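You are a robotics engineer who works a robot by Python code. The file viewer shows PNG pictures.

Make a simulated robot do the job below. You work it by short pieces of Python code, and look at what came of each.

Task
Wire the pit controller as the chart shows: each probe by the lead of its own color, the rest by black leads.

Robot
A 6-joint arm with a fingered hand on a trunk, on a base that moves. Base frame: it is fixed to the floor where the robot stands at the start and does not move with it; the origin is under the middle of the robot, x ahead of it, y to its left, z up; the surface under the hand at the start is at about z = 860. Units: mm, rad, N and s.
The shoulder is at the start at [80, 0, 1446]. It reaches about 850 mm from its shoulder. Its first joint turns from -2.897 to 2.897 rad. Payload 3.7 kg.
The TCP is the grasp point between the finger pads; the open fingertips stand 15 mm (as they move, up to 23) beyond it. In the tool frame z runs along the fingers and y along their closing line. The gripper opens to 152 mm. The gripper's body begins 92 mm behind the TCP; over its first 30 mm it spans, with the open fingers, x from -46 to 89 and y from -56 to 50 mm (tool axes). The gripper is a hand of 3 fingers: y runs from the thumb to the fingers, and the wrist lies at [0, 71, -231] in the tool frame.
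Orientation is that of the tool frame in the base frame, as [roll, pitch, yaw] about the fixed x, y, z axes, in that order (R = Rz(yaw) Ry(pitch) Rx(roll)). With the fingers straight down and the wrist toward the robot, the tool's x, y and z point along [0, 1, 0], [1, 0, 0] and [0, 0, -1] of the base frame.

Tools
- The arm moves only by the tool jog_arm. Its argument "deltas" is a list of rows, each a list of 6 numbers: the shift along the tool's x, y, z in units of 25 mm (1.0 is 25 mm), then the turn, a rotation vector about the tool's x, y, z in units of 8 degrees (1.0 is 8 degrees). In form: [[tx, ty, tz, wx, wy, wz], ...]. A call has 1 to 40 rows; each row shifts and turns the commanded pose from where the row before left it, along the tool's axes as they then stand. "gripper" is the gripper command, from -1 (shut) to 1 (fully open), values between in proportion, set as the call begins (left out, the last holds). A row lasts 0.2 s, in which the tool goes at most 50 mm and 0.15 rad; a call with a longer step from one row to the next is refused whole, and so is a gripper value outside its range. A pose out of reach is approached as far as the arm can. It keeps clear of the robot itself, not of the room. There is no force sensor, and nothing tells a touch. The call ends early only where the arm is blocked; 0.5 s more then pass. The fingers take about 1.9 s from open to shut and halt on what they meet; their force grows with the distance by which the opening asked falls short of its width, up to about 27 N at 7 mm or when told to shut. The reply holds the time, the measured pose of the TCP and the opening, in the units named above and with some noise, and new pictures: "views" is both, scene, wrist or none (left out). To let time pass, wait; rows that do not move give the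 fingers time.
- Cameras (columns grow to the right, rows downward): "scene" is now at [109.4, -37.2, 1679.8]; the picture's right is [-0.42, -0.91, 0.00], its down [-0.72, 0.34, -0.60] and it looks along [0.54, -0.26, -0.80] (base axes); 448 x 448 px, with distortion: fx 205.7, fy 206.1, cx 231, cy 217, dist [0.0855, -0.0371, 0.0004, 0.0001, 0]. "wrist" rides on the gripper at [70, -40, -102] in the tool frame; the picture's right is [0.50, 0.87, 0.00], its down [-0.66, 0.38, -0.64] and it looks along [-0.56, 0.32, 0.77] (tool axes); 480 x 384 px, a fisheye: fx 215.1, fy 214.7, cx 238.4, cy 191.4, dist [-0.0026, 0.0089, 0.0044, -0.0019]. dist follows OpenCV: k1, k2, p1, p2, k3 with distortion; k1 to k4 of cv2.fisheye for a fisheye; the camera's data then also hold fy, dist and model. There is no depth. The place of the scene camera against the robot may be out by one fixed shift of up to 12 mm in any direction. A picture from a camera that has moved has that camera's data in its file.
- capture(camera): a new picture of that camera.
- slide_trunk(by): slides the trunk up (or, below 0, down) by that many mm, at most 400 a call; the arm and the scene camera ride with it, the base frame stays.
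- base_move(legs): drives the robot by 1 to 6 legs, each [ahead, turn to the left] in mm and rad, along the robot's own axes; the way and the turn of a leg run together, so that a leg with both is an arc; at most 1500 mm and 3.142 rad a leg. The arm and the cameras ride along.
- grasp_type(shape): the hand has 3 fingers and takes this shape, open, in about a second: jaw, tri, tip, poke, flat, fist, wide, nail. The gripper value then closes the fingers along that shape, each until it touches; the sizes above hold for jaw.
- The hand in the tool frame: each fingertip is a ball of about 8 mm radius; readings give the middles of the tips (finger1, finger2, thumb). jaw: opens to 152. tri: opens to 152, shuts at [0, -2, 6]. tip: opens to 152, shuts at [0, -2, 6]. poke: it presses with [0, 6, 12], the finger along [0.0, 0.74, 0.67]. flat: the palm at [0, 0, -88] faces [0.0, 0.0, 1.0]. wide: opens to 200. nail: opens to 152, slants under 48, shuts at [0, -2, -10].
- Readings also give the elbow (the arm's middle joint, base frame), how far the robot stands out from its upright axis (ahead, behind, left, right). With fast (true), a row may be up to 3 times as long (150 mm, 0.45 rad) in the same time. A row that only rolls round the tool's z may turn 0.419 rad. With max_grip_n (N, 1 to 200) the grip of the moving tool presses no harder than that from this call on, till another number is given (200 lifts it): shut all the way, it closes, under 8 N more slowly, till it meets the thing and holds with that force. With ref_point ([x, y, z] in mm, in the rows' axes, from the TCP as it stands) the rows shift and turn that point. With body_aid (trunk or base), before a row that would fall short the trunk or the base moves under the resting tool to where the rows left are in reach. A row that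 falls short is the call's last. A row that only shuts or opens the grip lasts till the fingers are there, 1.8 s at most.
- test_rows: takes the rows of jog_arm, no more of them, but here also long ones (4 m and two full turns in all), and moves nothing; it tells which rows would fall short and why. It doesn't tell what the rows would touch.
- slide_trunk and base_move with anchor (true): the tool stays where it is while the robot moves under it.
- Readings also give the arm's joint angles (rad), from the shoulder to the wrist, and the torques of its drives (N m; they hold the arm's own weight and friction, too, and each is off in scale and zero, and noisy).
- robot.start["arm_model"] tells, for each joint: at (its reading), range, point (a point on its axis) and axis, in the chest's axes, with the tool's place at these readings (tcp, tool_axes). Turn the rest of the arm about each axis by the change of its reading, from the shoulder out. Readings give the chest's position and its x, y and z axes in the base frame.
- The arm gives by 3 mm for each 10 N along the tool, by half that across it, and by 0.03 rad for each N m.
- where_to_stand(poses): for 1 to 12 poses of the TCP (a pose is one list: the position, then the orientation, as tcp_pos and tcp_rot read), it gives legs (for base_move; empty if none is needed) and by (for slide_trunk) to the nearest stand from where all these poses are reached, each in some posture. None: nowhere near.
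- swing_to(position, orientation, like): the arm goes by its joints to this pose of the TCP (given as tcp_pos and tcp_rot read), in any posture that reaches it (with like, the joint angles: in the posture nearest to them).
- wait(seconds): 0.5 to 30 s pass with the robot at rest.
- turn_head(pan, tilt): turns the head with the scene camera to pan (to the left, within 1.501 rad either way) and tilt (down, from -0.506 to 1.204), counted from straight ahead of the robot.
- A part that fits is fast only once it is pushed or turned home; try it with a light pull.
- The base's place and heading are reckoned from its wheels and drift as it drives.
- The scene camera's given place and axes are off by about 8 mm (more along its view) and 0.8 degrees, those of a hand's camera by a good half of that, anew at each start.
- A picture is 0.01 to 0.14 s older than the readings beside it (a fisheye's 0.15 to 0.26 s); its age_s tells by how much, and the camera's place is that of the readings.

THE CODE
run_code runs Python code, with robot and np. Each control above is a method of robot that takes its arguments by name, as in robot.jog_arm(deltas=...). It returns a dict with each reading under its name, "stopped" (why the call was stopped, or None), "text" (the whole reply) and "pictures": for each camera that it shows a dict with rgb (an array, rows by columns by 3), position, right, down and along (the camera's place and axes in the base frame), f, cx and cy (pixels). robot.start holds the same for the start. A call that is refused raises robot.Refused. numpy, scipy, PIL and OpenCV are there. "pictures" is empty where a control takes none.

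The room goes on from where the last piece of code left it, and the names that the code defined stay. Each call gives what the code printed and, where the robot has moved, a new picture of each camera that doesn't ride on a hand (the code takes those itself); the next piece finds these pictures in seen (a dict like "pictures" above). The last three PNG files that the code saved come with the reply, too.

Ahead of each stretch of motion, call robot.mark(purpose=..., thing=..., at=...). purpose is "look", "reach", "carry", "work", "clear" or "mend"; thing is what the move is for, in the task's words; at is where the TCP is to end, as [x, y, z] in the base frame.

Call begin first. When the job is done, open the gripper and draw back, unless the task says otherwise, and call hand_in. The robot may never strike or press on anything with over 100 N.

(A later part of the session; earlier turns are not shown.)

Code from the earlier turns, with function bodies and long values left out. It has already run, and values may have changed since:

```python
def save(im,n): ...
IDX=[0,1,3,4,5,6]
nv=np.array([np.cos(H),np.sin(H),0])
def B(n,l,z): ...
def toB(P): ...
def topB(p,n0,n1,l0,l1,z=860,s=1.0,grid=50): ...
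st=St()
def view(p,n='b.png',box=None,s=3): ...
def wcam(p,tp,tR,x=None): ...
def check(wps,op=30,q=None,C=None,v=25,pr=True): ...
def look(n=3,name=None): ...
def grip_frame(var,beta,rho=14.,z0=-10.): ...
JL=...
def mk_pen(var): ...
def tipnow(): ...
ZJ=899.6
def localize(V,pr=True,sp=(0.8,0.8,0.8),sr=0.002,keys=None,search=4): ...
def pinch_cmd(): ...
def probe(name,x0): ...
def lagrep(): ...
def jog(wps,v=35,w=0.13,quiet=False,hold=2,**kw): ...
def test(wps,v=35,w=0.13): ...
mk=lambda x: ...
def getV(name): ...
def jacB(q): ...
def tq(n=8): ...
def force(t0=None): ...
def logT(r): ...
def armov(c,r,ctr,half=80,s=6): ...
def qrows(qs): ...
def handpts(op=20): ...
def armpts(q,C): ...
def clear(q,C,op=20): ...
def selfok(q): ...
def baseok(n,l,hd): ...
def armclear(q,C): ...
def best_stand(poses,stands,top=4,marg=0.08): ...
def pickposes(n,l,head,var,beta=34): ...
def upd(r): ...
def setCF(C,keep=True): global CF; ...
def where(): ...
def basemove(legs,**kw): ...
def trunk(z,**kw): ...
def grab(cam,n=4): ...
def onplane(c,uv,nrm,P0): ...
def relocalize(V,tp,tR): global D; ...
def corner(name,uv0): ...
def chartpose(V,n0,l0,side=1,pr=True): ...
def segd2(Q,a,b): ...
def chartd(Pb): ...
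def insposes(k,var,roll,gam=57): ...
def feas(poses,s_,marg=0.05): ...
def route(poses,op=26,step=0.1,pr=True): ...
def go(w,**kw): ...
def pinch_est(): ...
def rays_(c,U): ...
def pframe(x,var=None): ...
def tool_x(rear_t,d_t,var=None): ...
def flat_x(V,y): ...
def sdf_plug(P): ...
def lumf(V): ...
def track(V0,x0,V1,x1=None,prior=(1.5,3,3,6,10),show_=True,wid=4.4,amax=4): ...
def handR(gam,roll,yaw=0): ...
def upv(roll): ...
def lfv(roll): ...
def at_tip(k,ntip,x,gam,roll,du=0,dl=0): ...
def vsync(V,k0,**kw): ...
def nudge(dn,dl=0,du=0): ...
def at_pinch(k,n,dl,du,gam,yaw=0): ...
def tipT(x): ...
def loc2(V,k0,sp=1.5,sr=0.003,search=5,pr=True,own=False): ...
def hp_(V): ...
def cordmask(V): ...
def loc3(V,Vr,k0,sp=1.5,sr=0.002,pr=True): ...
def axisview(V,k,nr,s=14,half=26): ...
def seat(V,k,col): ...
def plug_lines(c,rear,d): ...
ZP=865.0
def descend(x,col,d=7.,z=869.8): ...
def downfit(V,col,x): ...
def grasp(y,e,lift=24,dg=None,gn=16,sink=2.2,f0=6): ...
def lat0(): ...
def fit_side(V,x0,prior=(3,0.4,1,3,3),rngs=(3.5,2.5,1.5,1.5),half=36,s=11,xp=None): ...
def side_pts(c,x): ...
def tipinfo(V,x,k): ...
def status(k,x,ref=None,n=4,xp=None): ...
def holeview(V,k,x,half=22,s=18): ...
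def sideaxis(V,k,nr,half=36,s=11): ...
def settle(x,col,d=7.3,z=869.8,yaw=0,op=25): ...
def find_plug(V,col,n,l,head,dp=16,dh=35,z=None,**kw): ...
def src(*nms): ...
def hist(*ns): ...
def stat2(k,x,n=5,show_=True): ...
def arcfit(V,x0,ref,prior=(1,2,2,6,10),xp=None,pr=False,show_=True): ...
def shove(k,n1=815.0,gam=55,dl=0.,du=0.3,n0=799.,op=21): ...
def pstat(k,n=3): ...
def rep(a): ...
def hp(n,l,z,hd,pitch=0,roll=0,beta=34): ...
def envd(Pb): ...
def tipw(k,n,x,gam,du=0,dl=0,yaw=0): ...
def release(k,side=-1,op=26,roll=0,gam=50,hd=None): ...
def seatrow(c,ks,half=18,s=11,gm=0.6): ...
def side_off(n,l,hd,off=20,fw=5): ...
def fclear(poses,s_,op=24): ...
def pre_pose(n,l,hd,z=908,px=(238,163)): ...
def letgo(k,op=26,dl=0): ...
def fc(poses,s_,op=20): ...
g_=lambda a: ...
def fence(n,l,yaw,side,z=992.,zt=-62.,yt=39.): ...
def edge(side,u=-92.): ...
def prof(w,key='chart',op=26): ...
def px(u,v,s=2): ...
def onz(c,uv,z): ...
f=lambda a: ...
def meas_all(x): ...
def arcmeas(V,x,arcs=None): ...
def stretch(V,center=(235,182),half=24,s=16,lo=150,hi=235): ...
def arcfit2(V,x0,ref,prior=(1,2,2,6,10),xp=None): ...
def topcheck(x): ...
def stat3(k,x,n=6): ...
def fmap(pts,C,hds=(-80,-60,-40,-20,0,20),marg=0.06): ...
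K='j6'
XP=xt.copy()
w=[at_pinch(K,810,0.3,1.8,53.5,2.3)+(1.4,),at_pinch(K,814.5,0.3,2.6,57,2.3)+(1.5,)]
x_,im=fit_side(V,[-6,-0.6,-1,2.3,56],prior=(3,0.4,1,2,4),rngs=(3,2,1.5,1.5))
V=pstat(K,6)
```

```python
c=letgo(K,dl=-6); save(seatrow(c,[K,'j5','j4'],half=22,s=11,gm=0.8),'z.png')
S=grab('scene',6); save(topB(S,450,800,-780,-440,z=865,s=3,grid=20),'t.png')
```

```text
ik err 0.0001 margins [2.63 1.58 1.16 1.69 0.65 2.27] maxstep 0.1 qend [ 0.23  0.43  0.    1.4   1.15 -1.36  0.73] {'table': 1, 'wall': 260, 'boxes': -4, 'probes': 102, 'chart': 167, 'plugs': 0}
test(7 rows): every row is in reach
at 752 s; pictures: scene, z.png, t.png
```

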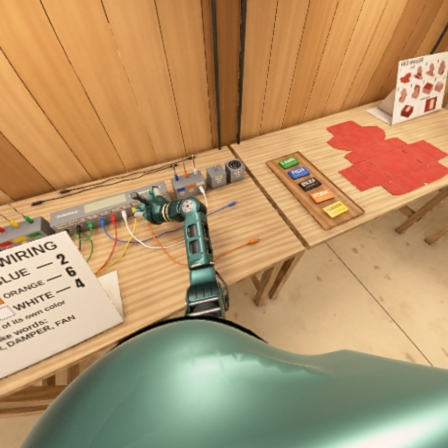

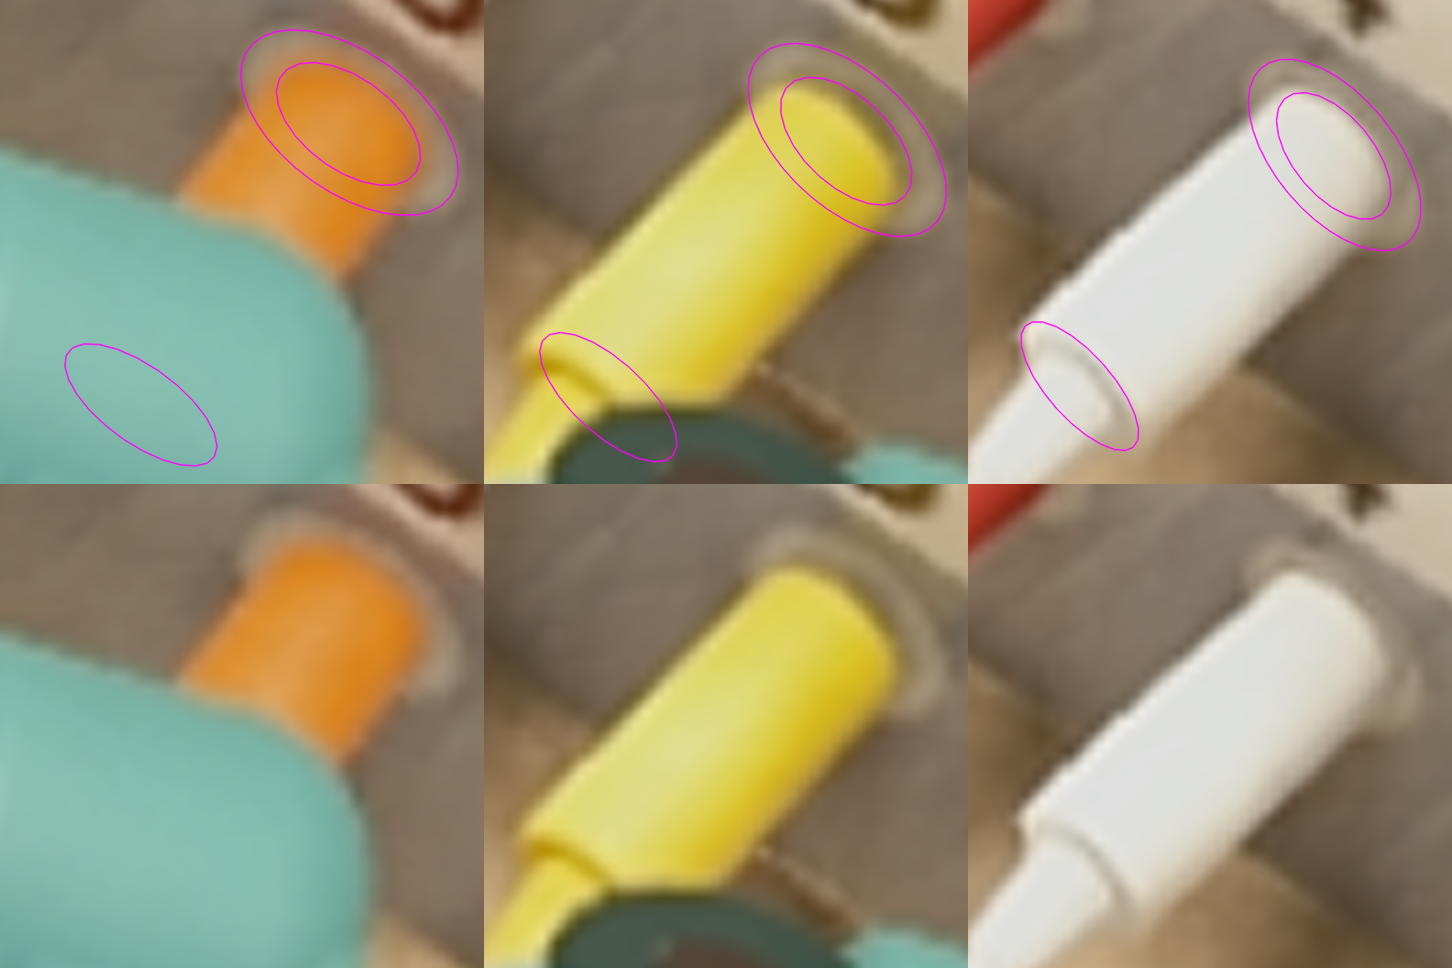

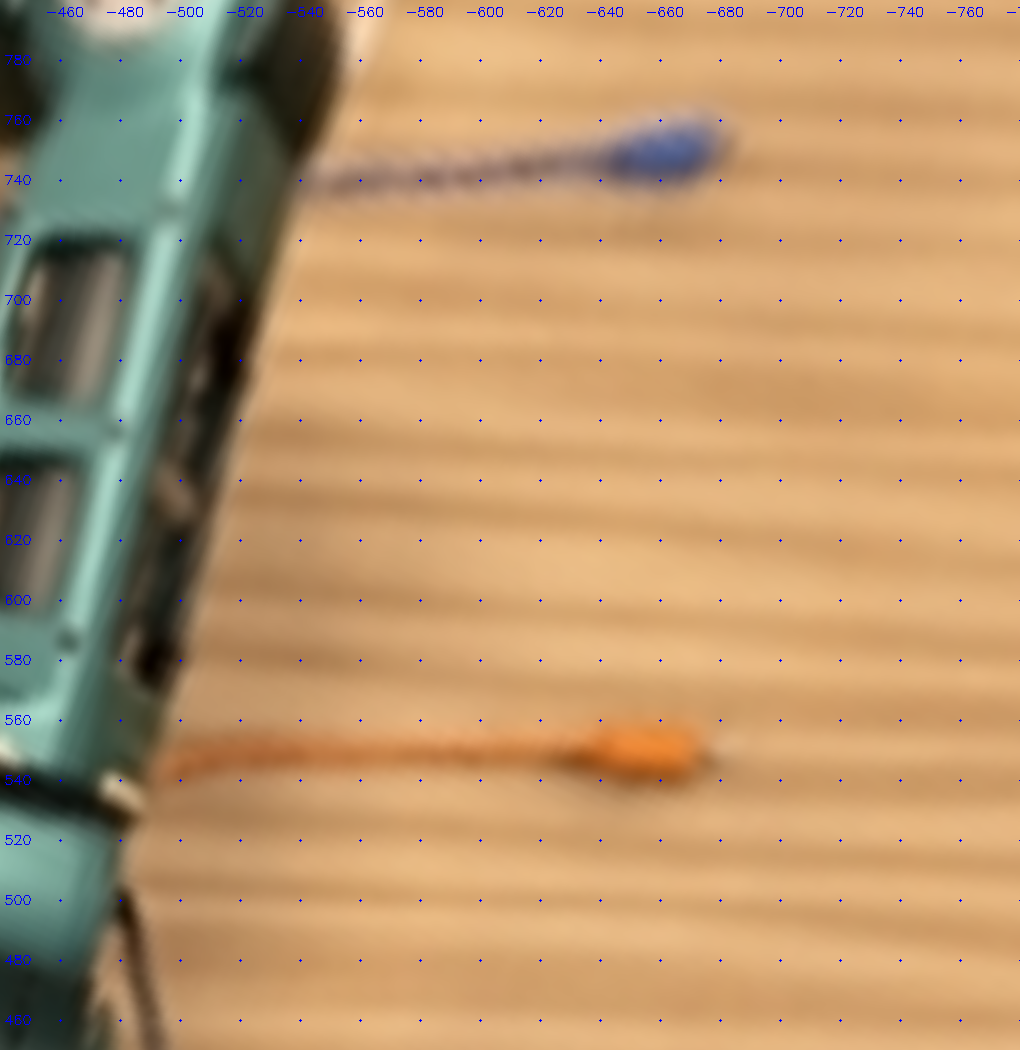

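```python
VAR='f1'; TIPL=41.5; ROLL=0
pp=pre_pose(531,-636,-90)
w,cl=route([hp(690,-470,1000,-40,15,8,36),pp],op=26); print([tuple(toB(p+R@grip_frame(VAR,0)[0]).round().astype(int).tolist()) for p,R,_ in w[::3]])
robot.mark(purpose='reach',thing='loose plug of the orange lead',at=list(map(float,pp[0])))
if min(cl.values())>8 and go(w,hold=3):
    V=look(5,'oL'); view(V,'w.png',s=2); x=find_plug(V,'orange',531,-636,-90,dp=16,dh=20,z=ZP)
```

```text
rows 16 qend [ 0.51  0.19  0.    2.08  0.14 -1.67  1.97] {'table': 36, 'wall': 292, 'boxes': 38, 'probes': 103, 'chart': 174, 'plugs': 36} selfok True
[(784, -363, 936), (747, -411, 960), (690, -470, 1000), (649, -532, 966), (600, -582, 935), (544, -620, 908)]
test(16 rows): every row is in reach
t 755.4 pinch [ 544.3 -618.4  905.7] fk-cmd [ 0.6  1.6 -2.4] [ 0.38  0.15 -0.26] open 27.9 rho [21.7 21.9 22.9] z [ -9.6 -10.  -10.2] tipz [921.3 903.5 903.3] 
   q [0.508, 0.195, 0.0, 2.072, 0.136, -1.665, 1.981] tq [-0.77, 9.78, -0.55, 4.29, -0.01, 0.78, -0.2]
coarse [   0.94  534.5  -637.    -94.  ]
plug orange rear n,l,head,z [ 534.  -636.9  -93.6  865. ] sd [0.4  0.11 1.33 0.01] med 0.20 [32]
at 755 s; pictures: scene, w.png, fit.png
```

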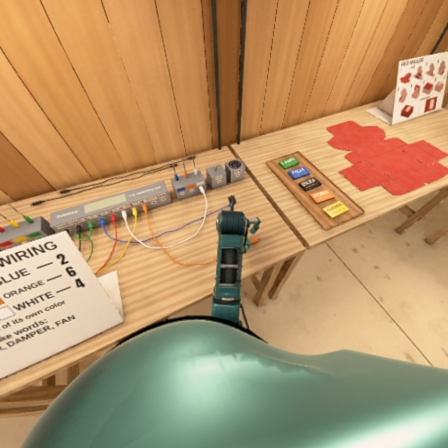

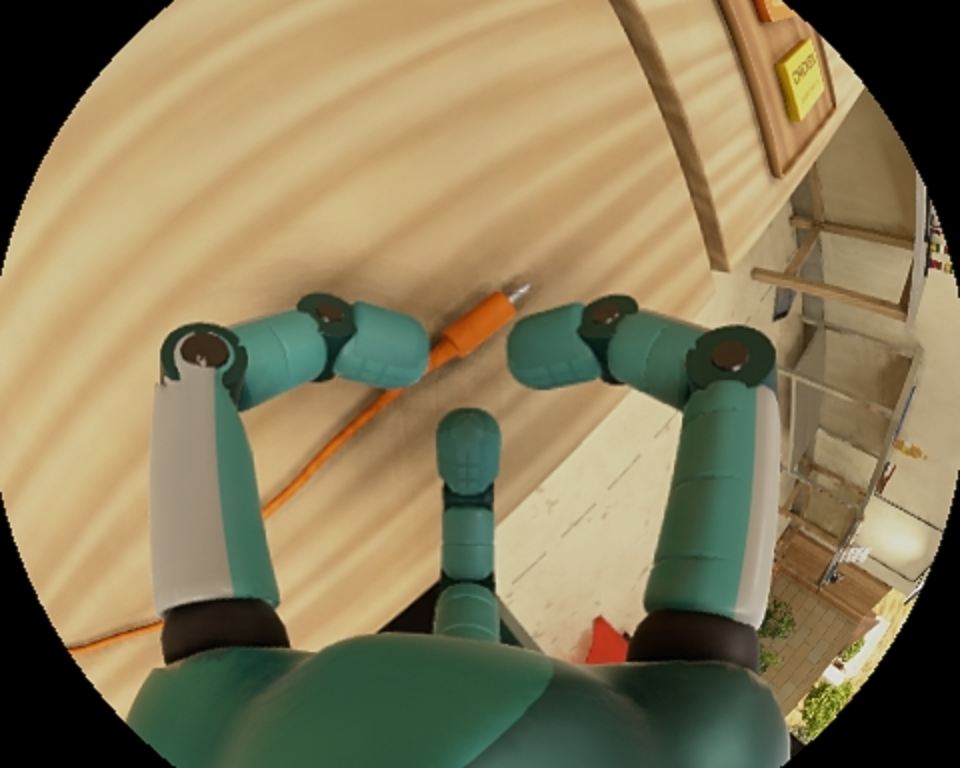

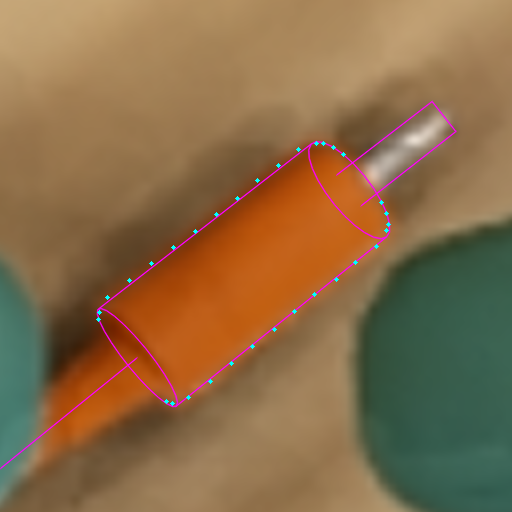

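```python
Vd,y,e=descend(x,'orange',d=7.3,z=869.5)
if np.abs(e-[7.3,0]).max()<2.5 and abs(y[2]-x[2])<4:
    y[2]=(y[2]+x[2])/2
    V=grasp(y,e,dg=7.0,sink=2.6,lift=26); WPIN=0.7
    xt,im=fit_side(V,[-6.5,lat0(),-4.2,1,37],xp=[-6.5,lat0(),-4.4,1.5,37],half=44,s=10); save(im,'fit2.png'); print(st.tips,topcheck(xt))
```

```text
ik err 0.0000 margins [2.29 1.31 0.53 2.73 0.39 1.03] maxstep 0.05 qend [ 0.57  0.16  0.    1.97  0.14 -1.52  1.95] {'table': -2, 'wall': 481, 'boxes': 223, 'probes': 261, 'chart': 252, 'plugs': 196}
t 757.7 pinch [ 534.8 -644.5  872.1] fk-cmd [ 1.4 -0.3  2.7] [-0.17 -0.16  0.1 ] open 25.9 rho [21.7 20.7 20.6] z [ -9.6 -10.8 -10.3] tipz [887.9 870.7 870.3] 
   q [0.571, 0.161, 0.0, 1.969, 0.134, -1.52, 1.953] tq [-0.5, 6.98, -0.22, 3.74, 0.27, 0.27, 0.02]
plug orange rear n,l,head,z [ 534.2 -636.8  -92.9  865.5] sd [0.19 0.14 0.59 0.01] med 0.23 [27]
pinch ahead of rear 7.7, left 1.0
closed 10.9 [  7.4   4.4 -12.5 -12.8   7.3 -10.7  -0.5 -13.6  -9.7] [ 533.4 -643.9  870.4]
lifted 10.8
t 761.6 pinch [ 532.3 -644.   895.8] fk-cmd [-0.2 -0.5  0.3] [-0.21 -0.1   0.08] open 9.1 rho [ 6.7 15.1 13.7] z [-14.9  -8.7 -10. ] tipz [907.5 894.  895.6] 
   q [0.574, 0.188, 0.0, 2.033, 0.136, -1.613, 1.962] tq [-0.18, 9.34, -0.61, 4.76, 0.01, 0.8, -0.22]
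side fit [-6.   -0.25 -5.19 -0.1  32.85] n 32 med 0.35
[[  5.8   3.3 -14.9]
 [-13.4   7.   -8.7]
 [ -0.5 -13.7 -10. ]] 16.7
at 762 s; pictures: scene, fit.png, fit2.png
```

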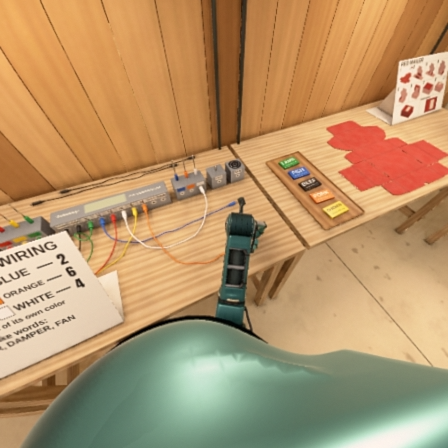

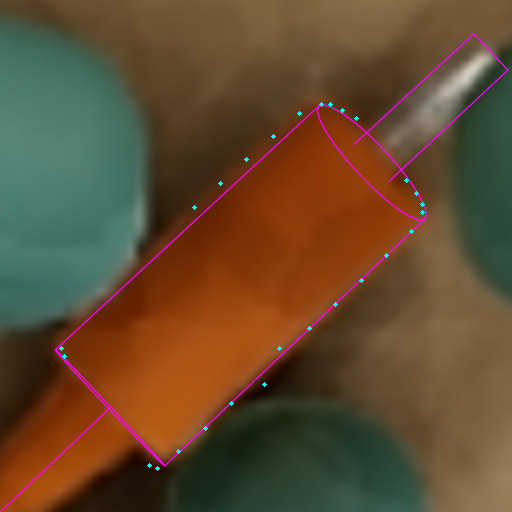

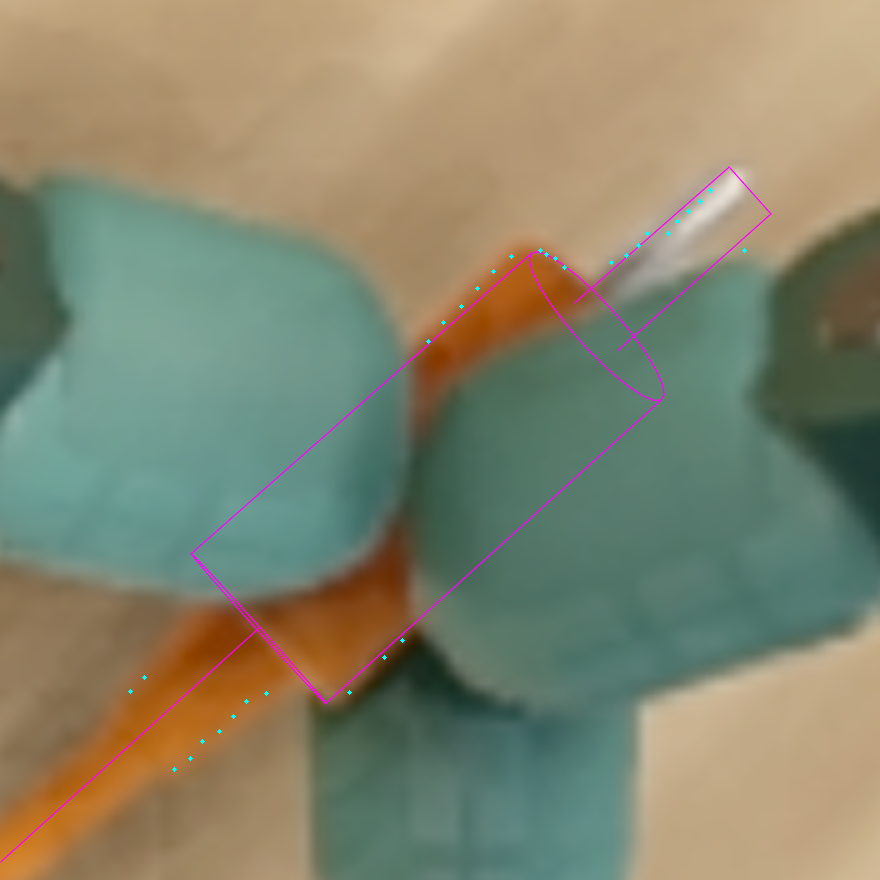

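```python
XP=xt.copy(); K='ORANGE'; ROLL=-29
tg=at_tip(K,829,np.array([-6,-0.3,-4.6,1,37.]),44,ROLL)
w,cl=route([hp(580,-628,945,-74,3),hp(680,-565,975,-32,12,-10),hp(765,-516,940,-2,5,-24,38),tg],op=10); w=[(p,R,30) for p,R,_ in w]
robot.mark(purpose='carry',thing='orange plug to the ORANGE probe jack',at=list(map(float,tg[0])))
if min(cl.values())>1 and go(w,hold=3):
    V=look(6,'pre'); tp,tR=vsync(V,K,own=True,sp=2.5); VPRE=wcam(V,tp,tR); T0q=np.array(st.r['joint torques'])[IDX]; WPIN=0
    V,x_,im=status(K,xt,None,n=8); x_,im=fit_side(V,[-6,-0.3,-4.6,1,37.],prior=(3,0.4,1,2,4),rngs=(3.5,2.5,2,1.5,1.5)); tipinfo(V,x_,K); print(topcheck(x_))
    save(im,'a.png'); save(holeview(V,K,x_),'b.png'); view(V,'w.png',s=2)
```

```text
rows 17 qend [ 0.22  0.6   0.    1.32  0.18 -1.63  0.55] {'table': 11, 'wall': 279, 'boxes': 12, 'probes': 53, 'chart': 202, 'plugs': 16} selfok True
test(17 rows): every row is in reach
t 766.4 pinch [ 792.3 -518.7  900.9] fk-cmd [-0.9  0.4  1.2] [ 0.02 -0.26  0.12] open 8.0 rho [ 8.3 13.4 13.1] z [-12.6 -10.3  -8.9] tipz [912.  906.9 895.1] 
   q [0.22, 0.592, 0.0, 1.33, 0.178, -1.63, 0.55] tq [-0.19, 14.94, -0.37, 5.13, 0.12, 0.63, -0.1]
loc2 [-0.73  2.21  0.05] [ 0.02 -0.01 -0.03] [('BLUE', [0.0, -0.0]), ('ORANGE', [-0.0, 0.0])]
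base [ 122.2 -367.9 1300. ] hd -0.5
  pinch [791.6   1.9   2.6] tip [827.4   0.9   4.5] pitch 11.4 yaw -1.1 lag [ 0. -0.  0.] F [0. 0. 0.] tips [  7.1   4.3 -12.6 -11.6   6.7 -10.3   0.3 -13.1  -8.9]
side fit [-5.38 -0.2  -5.11  2.51 36.13] n 36 med 0.11
tip [828.03   2.83   2.6 ] sight [ 0.46 -0.49 -0.74] dir [1.5 8.1]
16.2
at 766 s; pictures: scene, a.png, b.png, w.png
```

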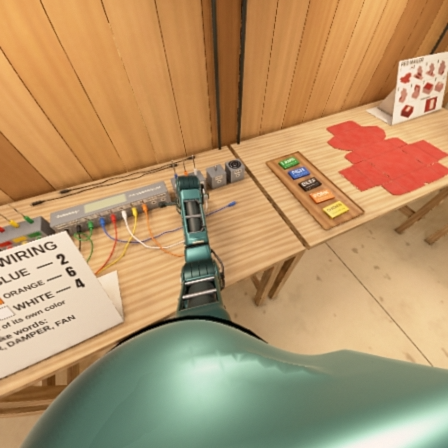

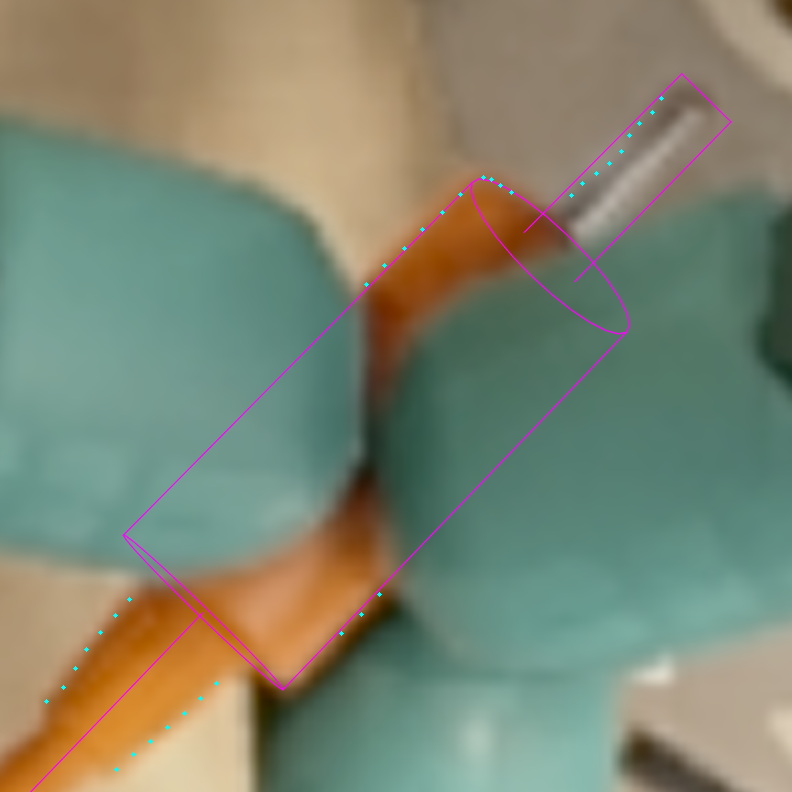

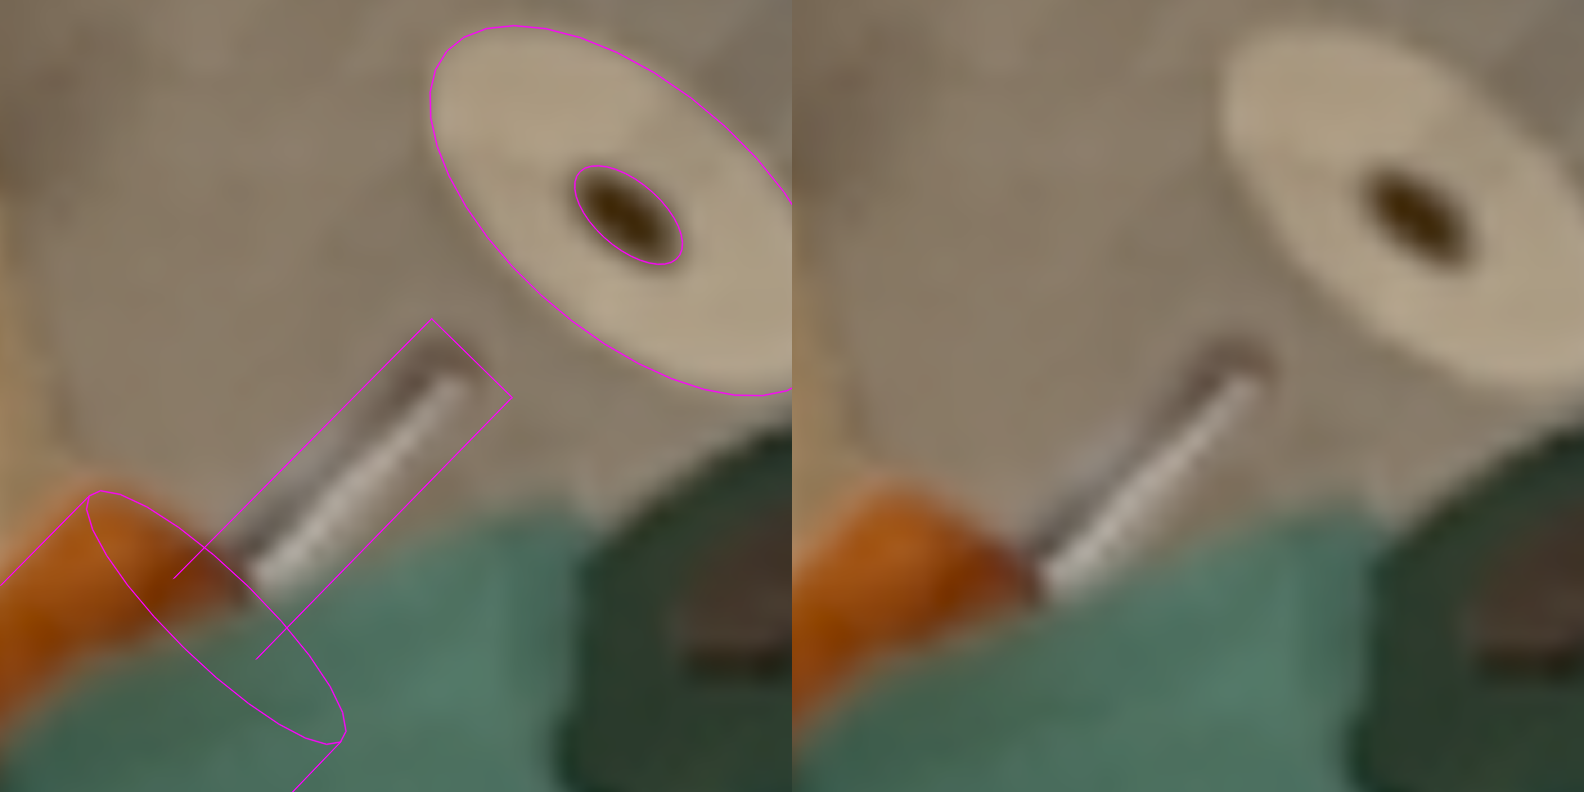

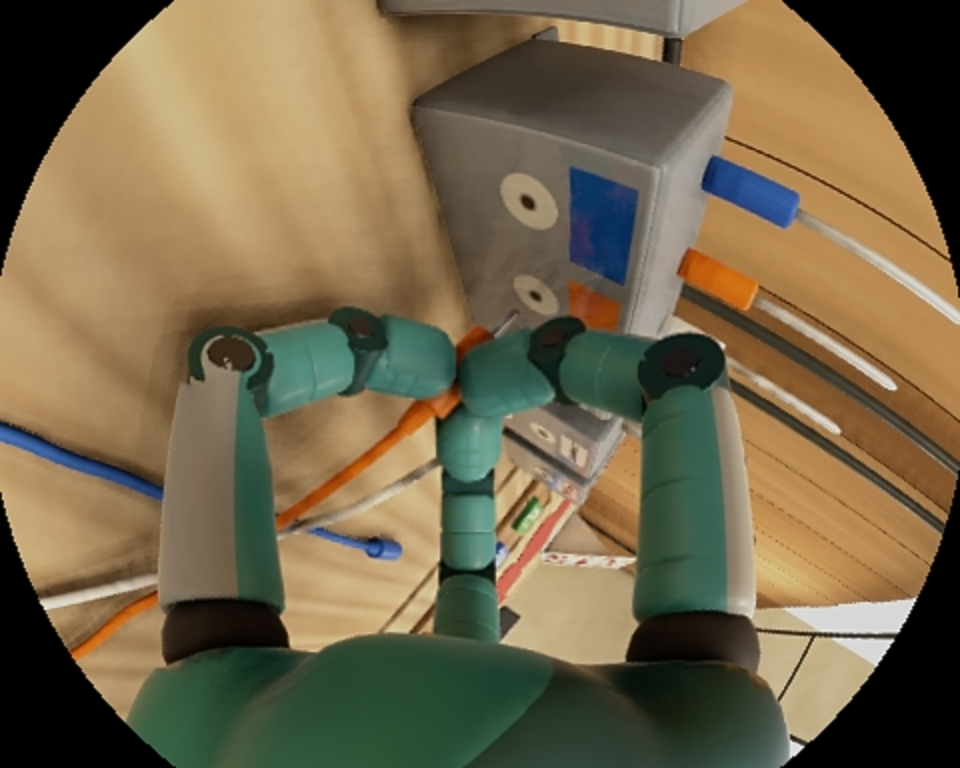

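```python
xt=x_.copy(); XP=xt.copy()
robot.mark(purpose='work',thing='push orange plug into the ORANGE probe jack',at=list(map(float,nudge(24))))
jog([(nudge(8.2,-2.9,-2.5),st.cR,4.6)],hold=2,quiet=True)
V,x_,im=status(K,xt,None,n=6); x_,im=fit_side(V,xt,prior=(3,0.4,1,1,4),rngs=(2,1.5,1.5),xp=XP); tipinfo(V,x_,K); print(topcheck(x_))
r_,d_=mk_pen(VAR)(x_); U=np.array([nv,lfv(ROLL),upv(ROLL)]); T=U@(V['loc'][0]+V['loc'][1]@(r_+TIPL*d_)-B(0,JL[K],ZJ))
im0=holeview(V,K,x_)
if np.abs(T[1:]).max()<1.8:
    jog([(nudge(1.5,-T[1],-T[2]),st.cR,2),(nudge(843.5-T[0],-T[1],-T[2]+0.9),st.cR,2.2)],hold=2,quiet=True)
    V,x_,im=status(K,x_,None,n=6); x_,im=fit_side(V,x_,prior=(3,0.4,1,2,4),rngs=(2.5,2,1.5,1.5),xp=XP); tipinfo(V,x_,K)
    save(sideaxis(V,K,802),'b.png')
save(im0,'a.png')
```

```text
pinch [800.6  -1.8   0.3] tip [837.   -0.9   0.6] pitch 8.4 yaw 1.4 lag [ 0.8 -0.8  0.3] F [-0.9  0.2  0. ] tips [  7.1   4.3 -12.6 -11.6   6.7 -10.3   0.3 -13.1  -8.9]
side fit [-5.49 -0.3  -5.12  2.69 35.48] n 37 med 0.08
tip [836.9   -0.85   0.96] sight [ 0.47 -0.5  -0.73] dir [1.5 9.1]
16.1
  pinch [805.9   0.   -0.7] tip [842.3   0.9  -0.4] pitch 8.6 yaw 1.6 lag [-0.4  0.2 -0.7] F [ 5.5 -0.  -1.5] tips [  3.8   2.2 -16.1 -11.6   6.7 -10.3  -0.4 -13.   -9.7]
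side fit [-6.19 -0.36 -5.13  1.76 33.22] n 35 med 0.12
tip [841.59   0.21   0.89] sight [ 0.46 -0.51 -0.73] dir [ 0.6 10.8]
at 769 s; pictures: scene, b.png, a.png
```

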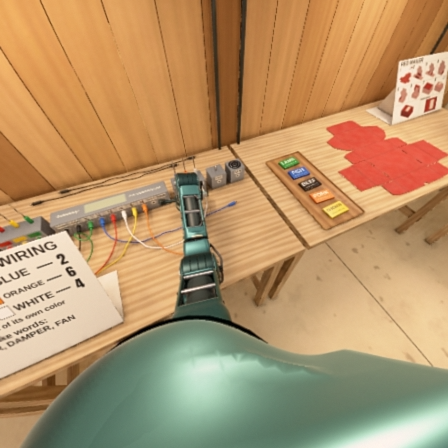

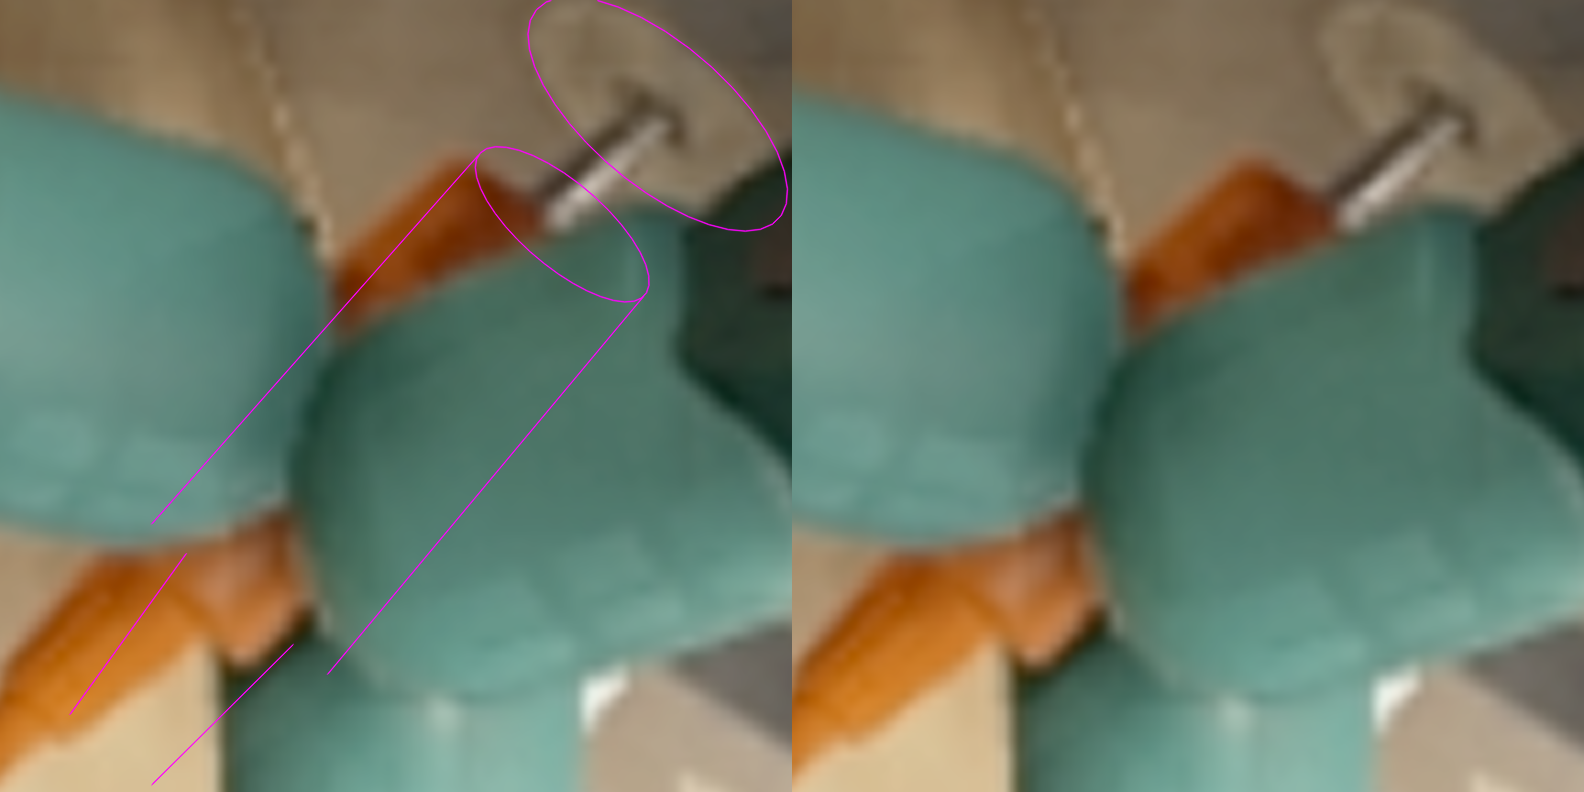

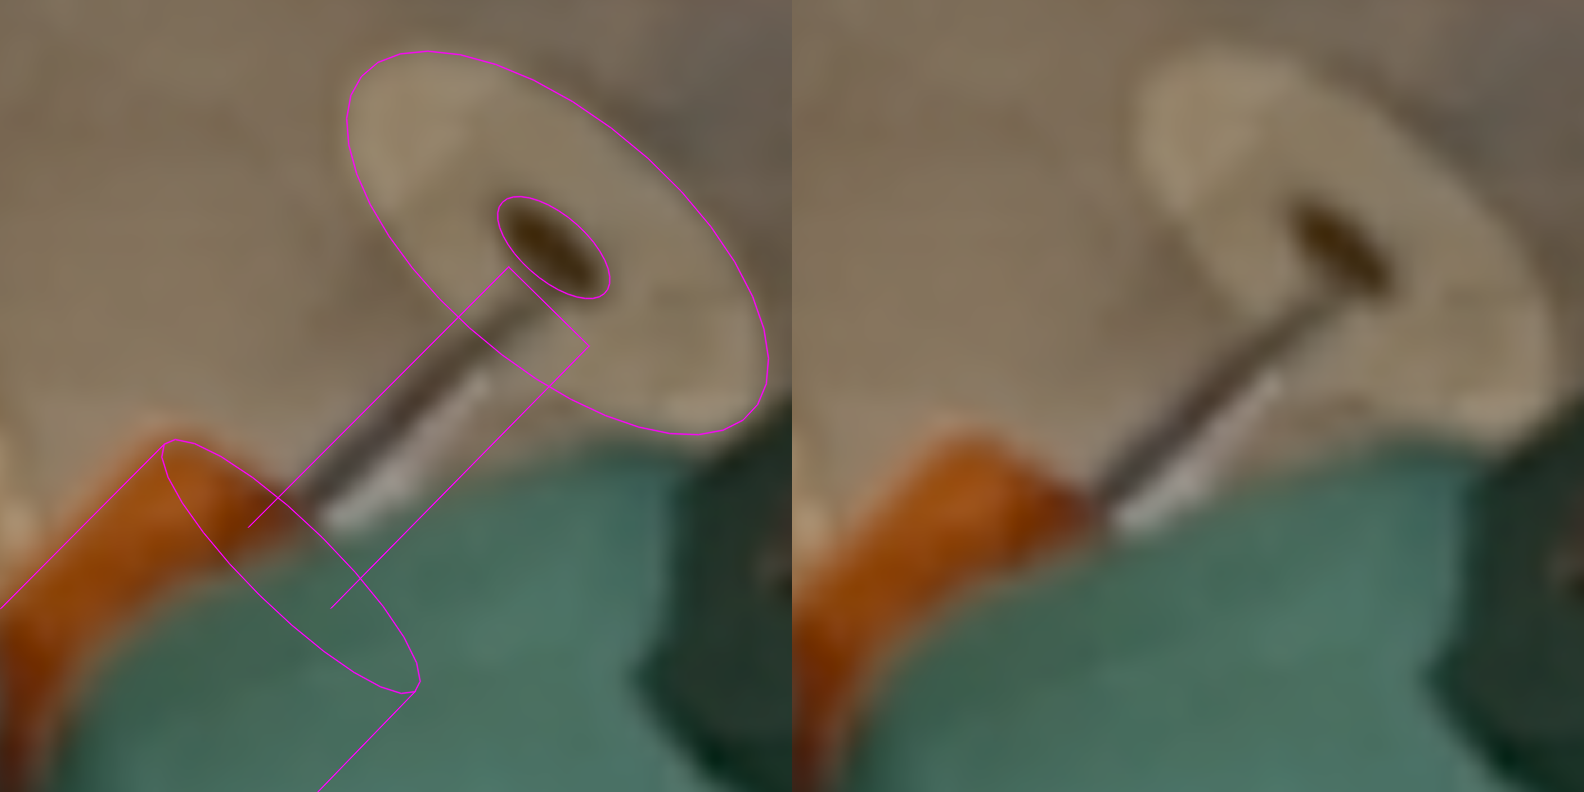

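```python
w=[at_pinch(K,807.3,0.3,3.2,46,1.5)+(1.4,),at_pinch(K,809.8,0.4,4.8,50.5,1.8)+(1.5,),at_pinch(K,814,0.4,4.8,57,2.0)+(1.5,)]
check(w,op=8); jog(w,hold=2,quiet=True)
V,x_,im=status(K,x_,None,n=6); x_,im=fit_side(V,[-6,-0.4,-3.5,2,56],prior=(3,0.4,1.2,2,4),rngs=(3.5,2.5,1.5,1.5)); tipinfo(V,x_,K)
save(sideaxis(V,K,806),'a.png')
```

```text
ik err 0.0000 margins [2.61 1.54 1.23 2.59 0.44 2.47] maxstep 0.06 qend [ 0.26  0.53  0.    1.33  0.27 -1.41  0.39] {'table': 7, 'wall': 267, 'boxes': -1, 'probes': 41, 'chart': 201, 'plugs': 7}
  pinch [810.9   0.    3.4] tip [845.3  -0.2  12.8] pitch 23.4 yaw 0.0 lag [-3.1 -0.4 -1.4] F [4.6 1.9 1.8] tips [  4.3   3.1 -14.  -11.6   6.7 -10.3  -0.4 -13.   -9.7]
side fit [-5.35 -0.41 -3.83  1.53 53.29] n 23 med 0.11
tip [847.15  -0.54   1.74] sight [ 0.58 -0.49 -0.65] dir [-0.5  3.4]
at 772 s; pictures: scene, a.png
```

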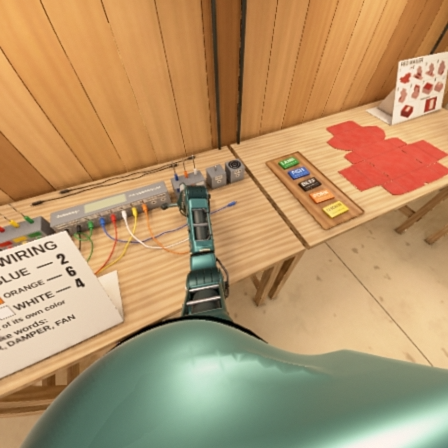

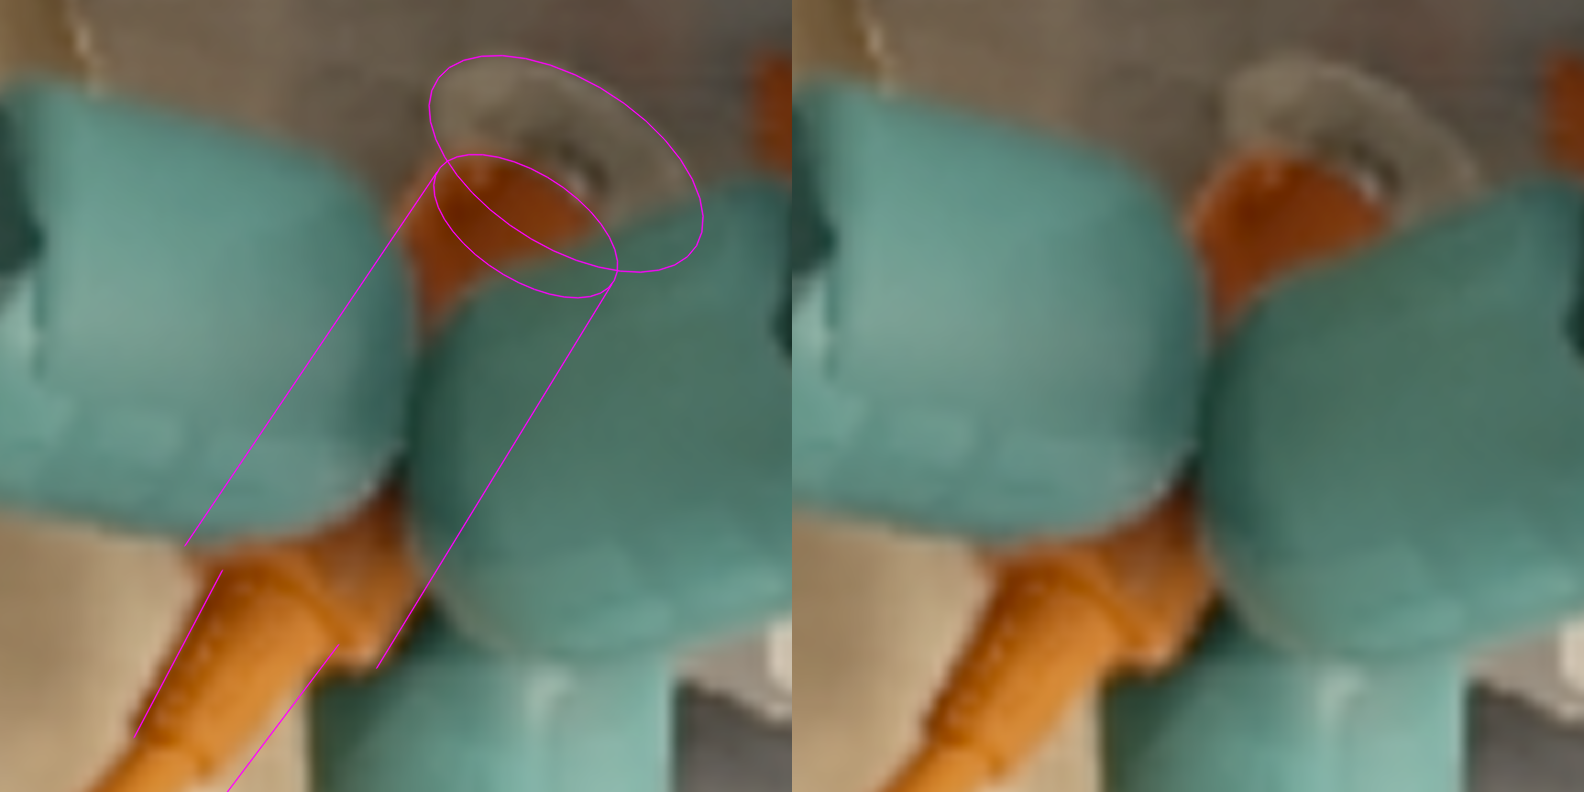

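```python
jog([(st.cp,st.cR),at_pinch(K,815.5,0.5,5.0,57.2,2.0)+(1.6,),at_pinch(K,826,0.5,5.3,58.5,2.0)+(2.2,)],hold=2,quiet=True,max_grip_n=26)
V=pstat(K,6); save(sideaxis(V,K,811),'a.png')
```

```text
pinch [816.4   0.8   3.7] lag [-9.6  0.3 -1.7] F [12.5  3.   1.6] tips [  1.3   0.7 -17.1 -11.6   6.7 -10.3  -0.5 -13.9  -9.8]
at 774 s; pictures: scene, a.png
```

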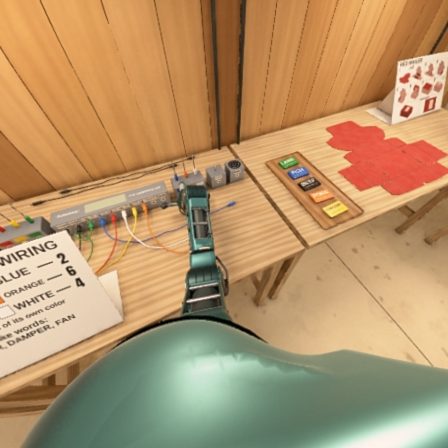

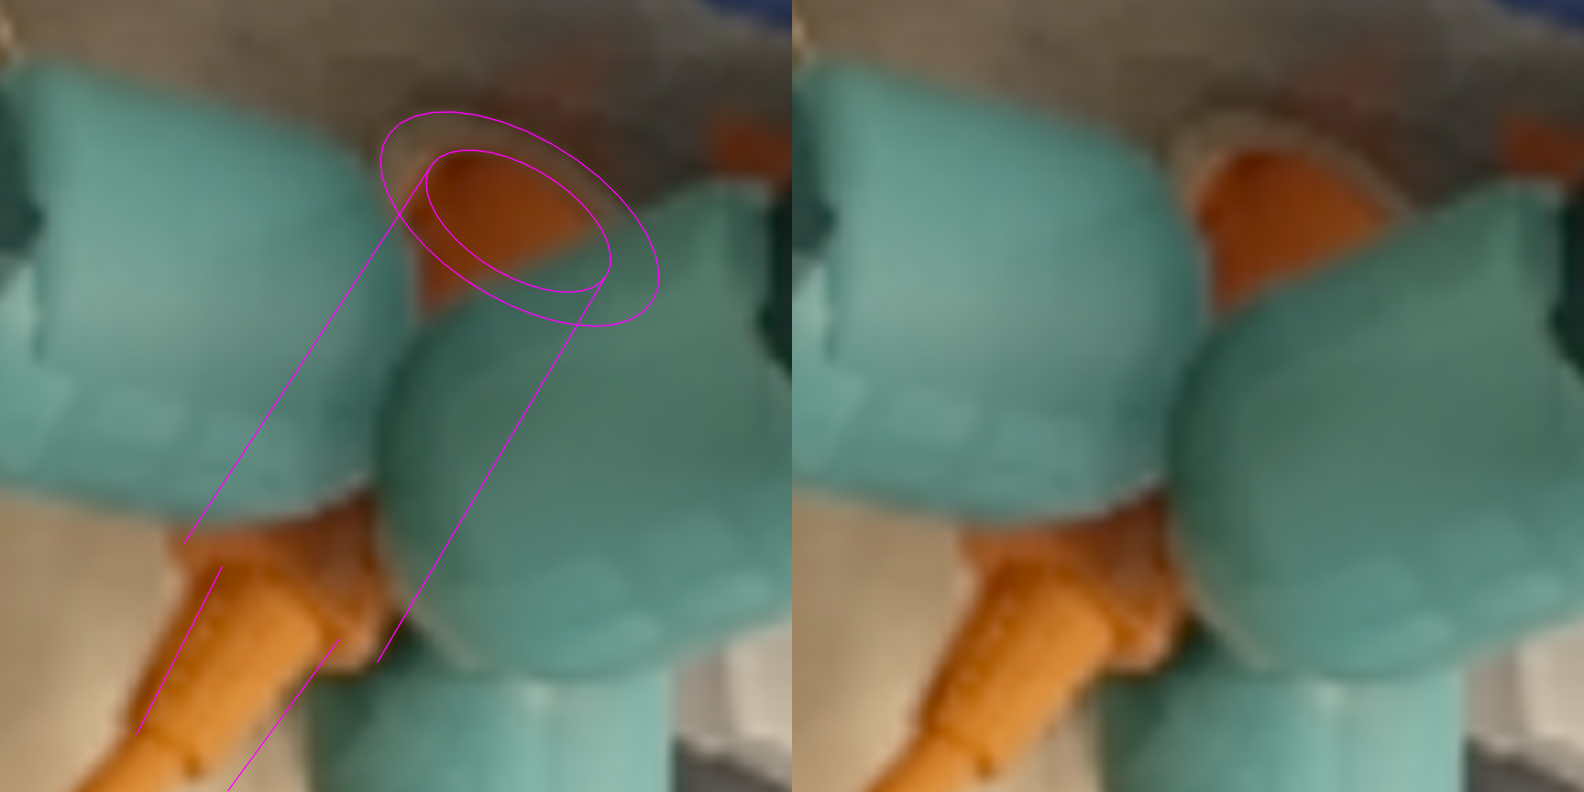

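```python
c=letgo(K,dl=4); save(seatrow(c,[K],half=24,s=11,gm=0.7),'z.png'); view(c,'w.png',s=2)
S=grab('scene',6); save(topB(S,520,900,-800,-380,z=865,s=2.6,grid=20),'t.png')
```

```text
ik err 0.0001 margins [2.6  1.61 1.01 2.58 0.48 2.56] maxstep 0.12 qend [ 0.23  0.46  0.    1.56  0.26 -1.53  0.44] {'table': 1, 'wall': 262, 'boxes': -2, 'probes': 36, 'chart': 202, 'plugs': 2}
test(7 rows): every row is in reach
at 778 s; pictures: scene, z.png, w.png, t.png
```

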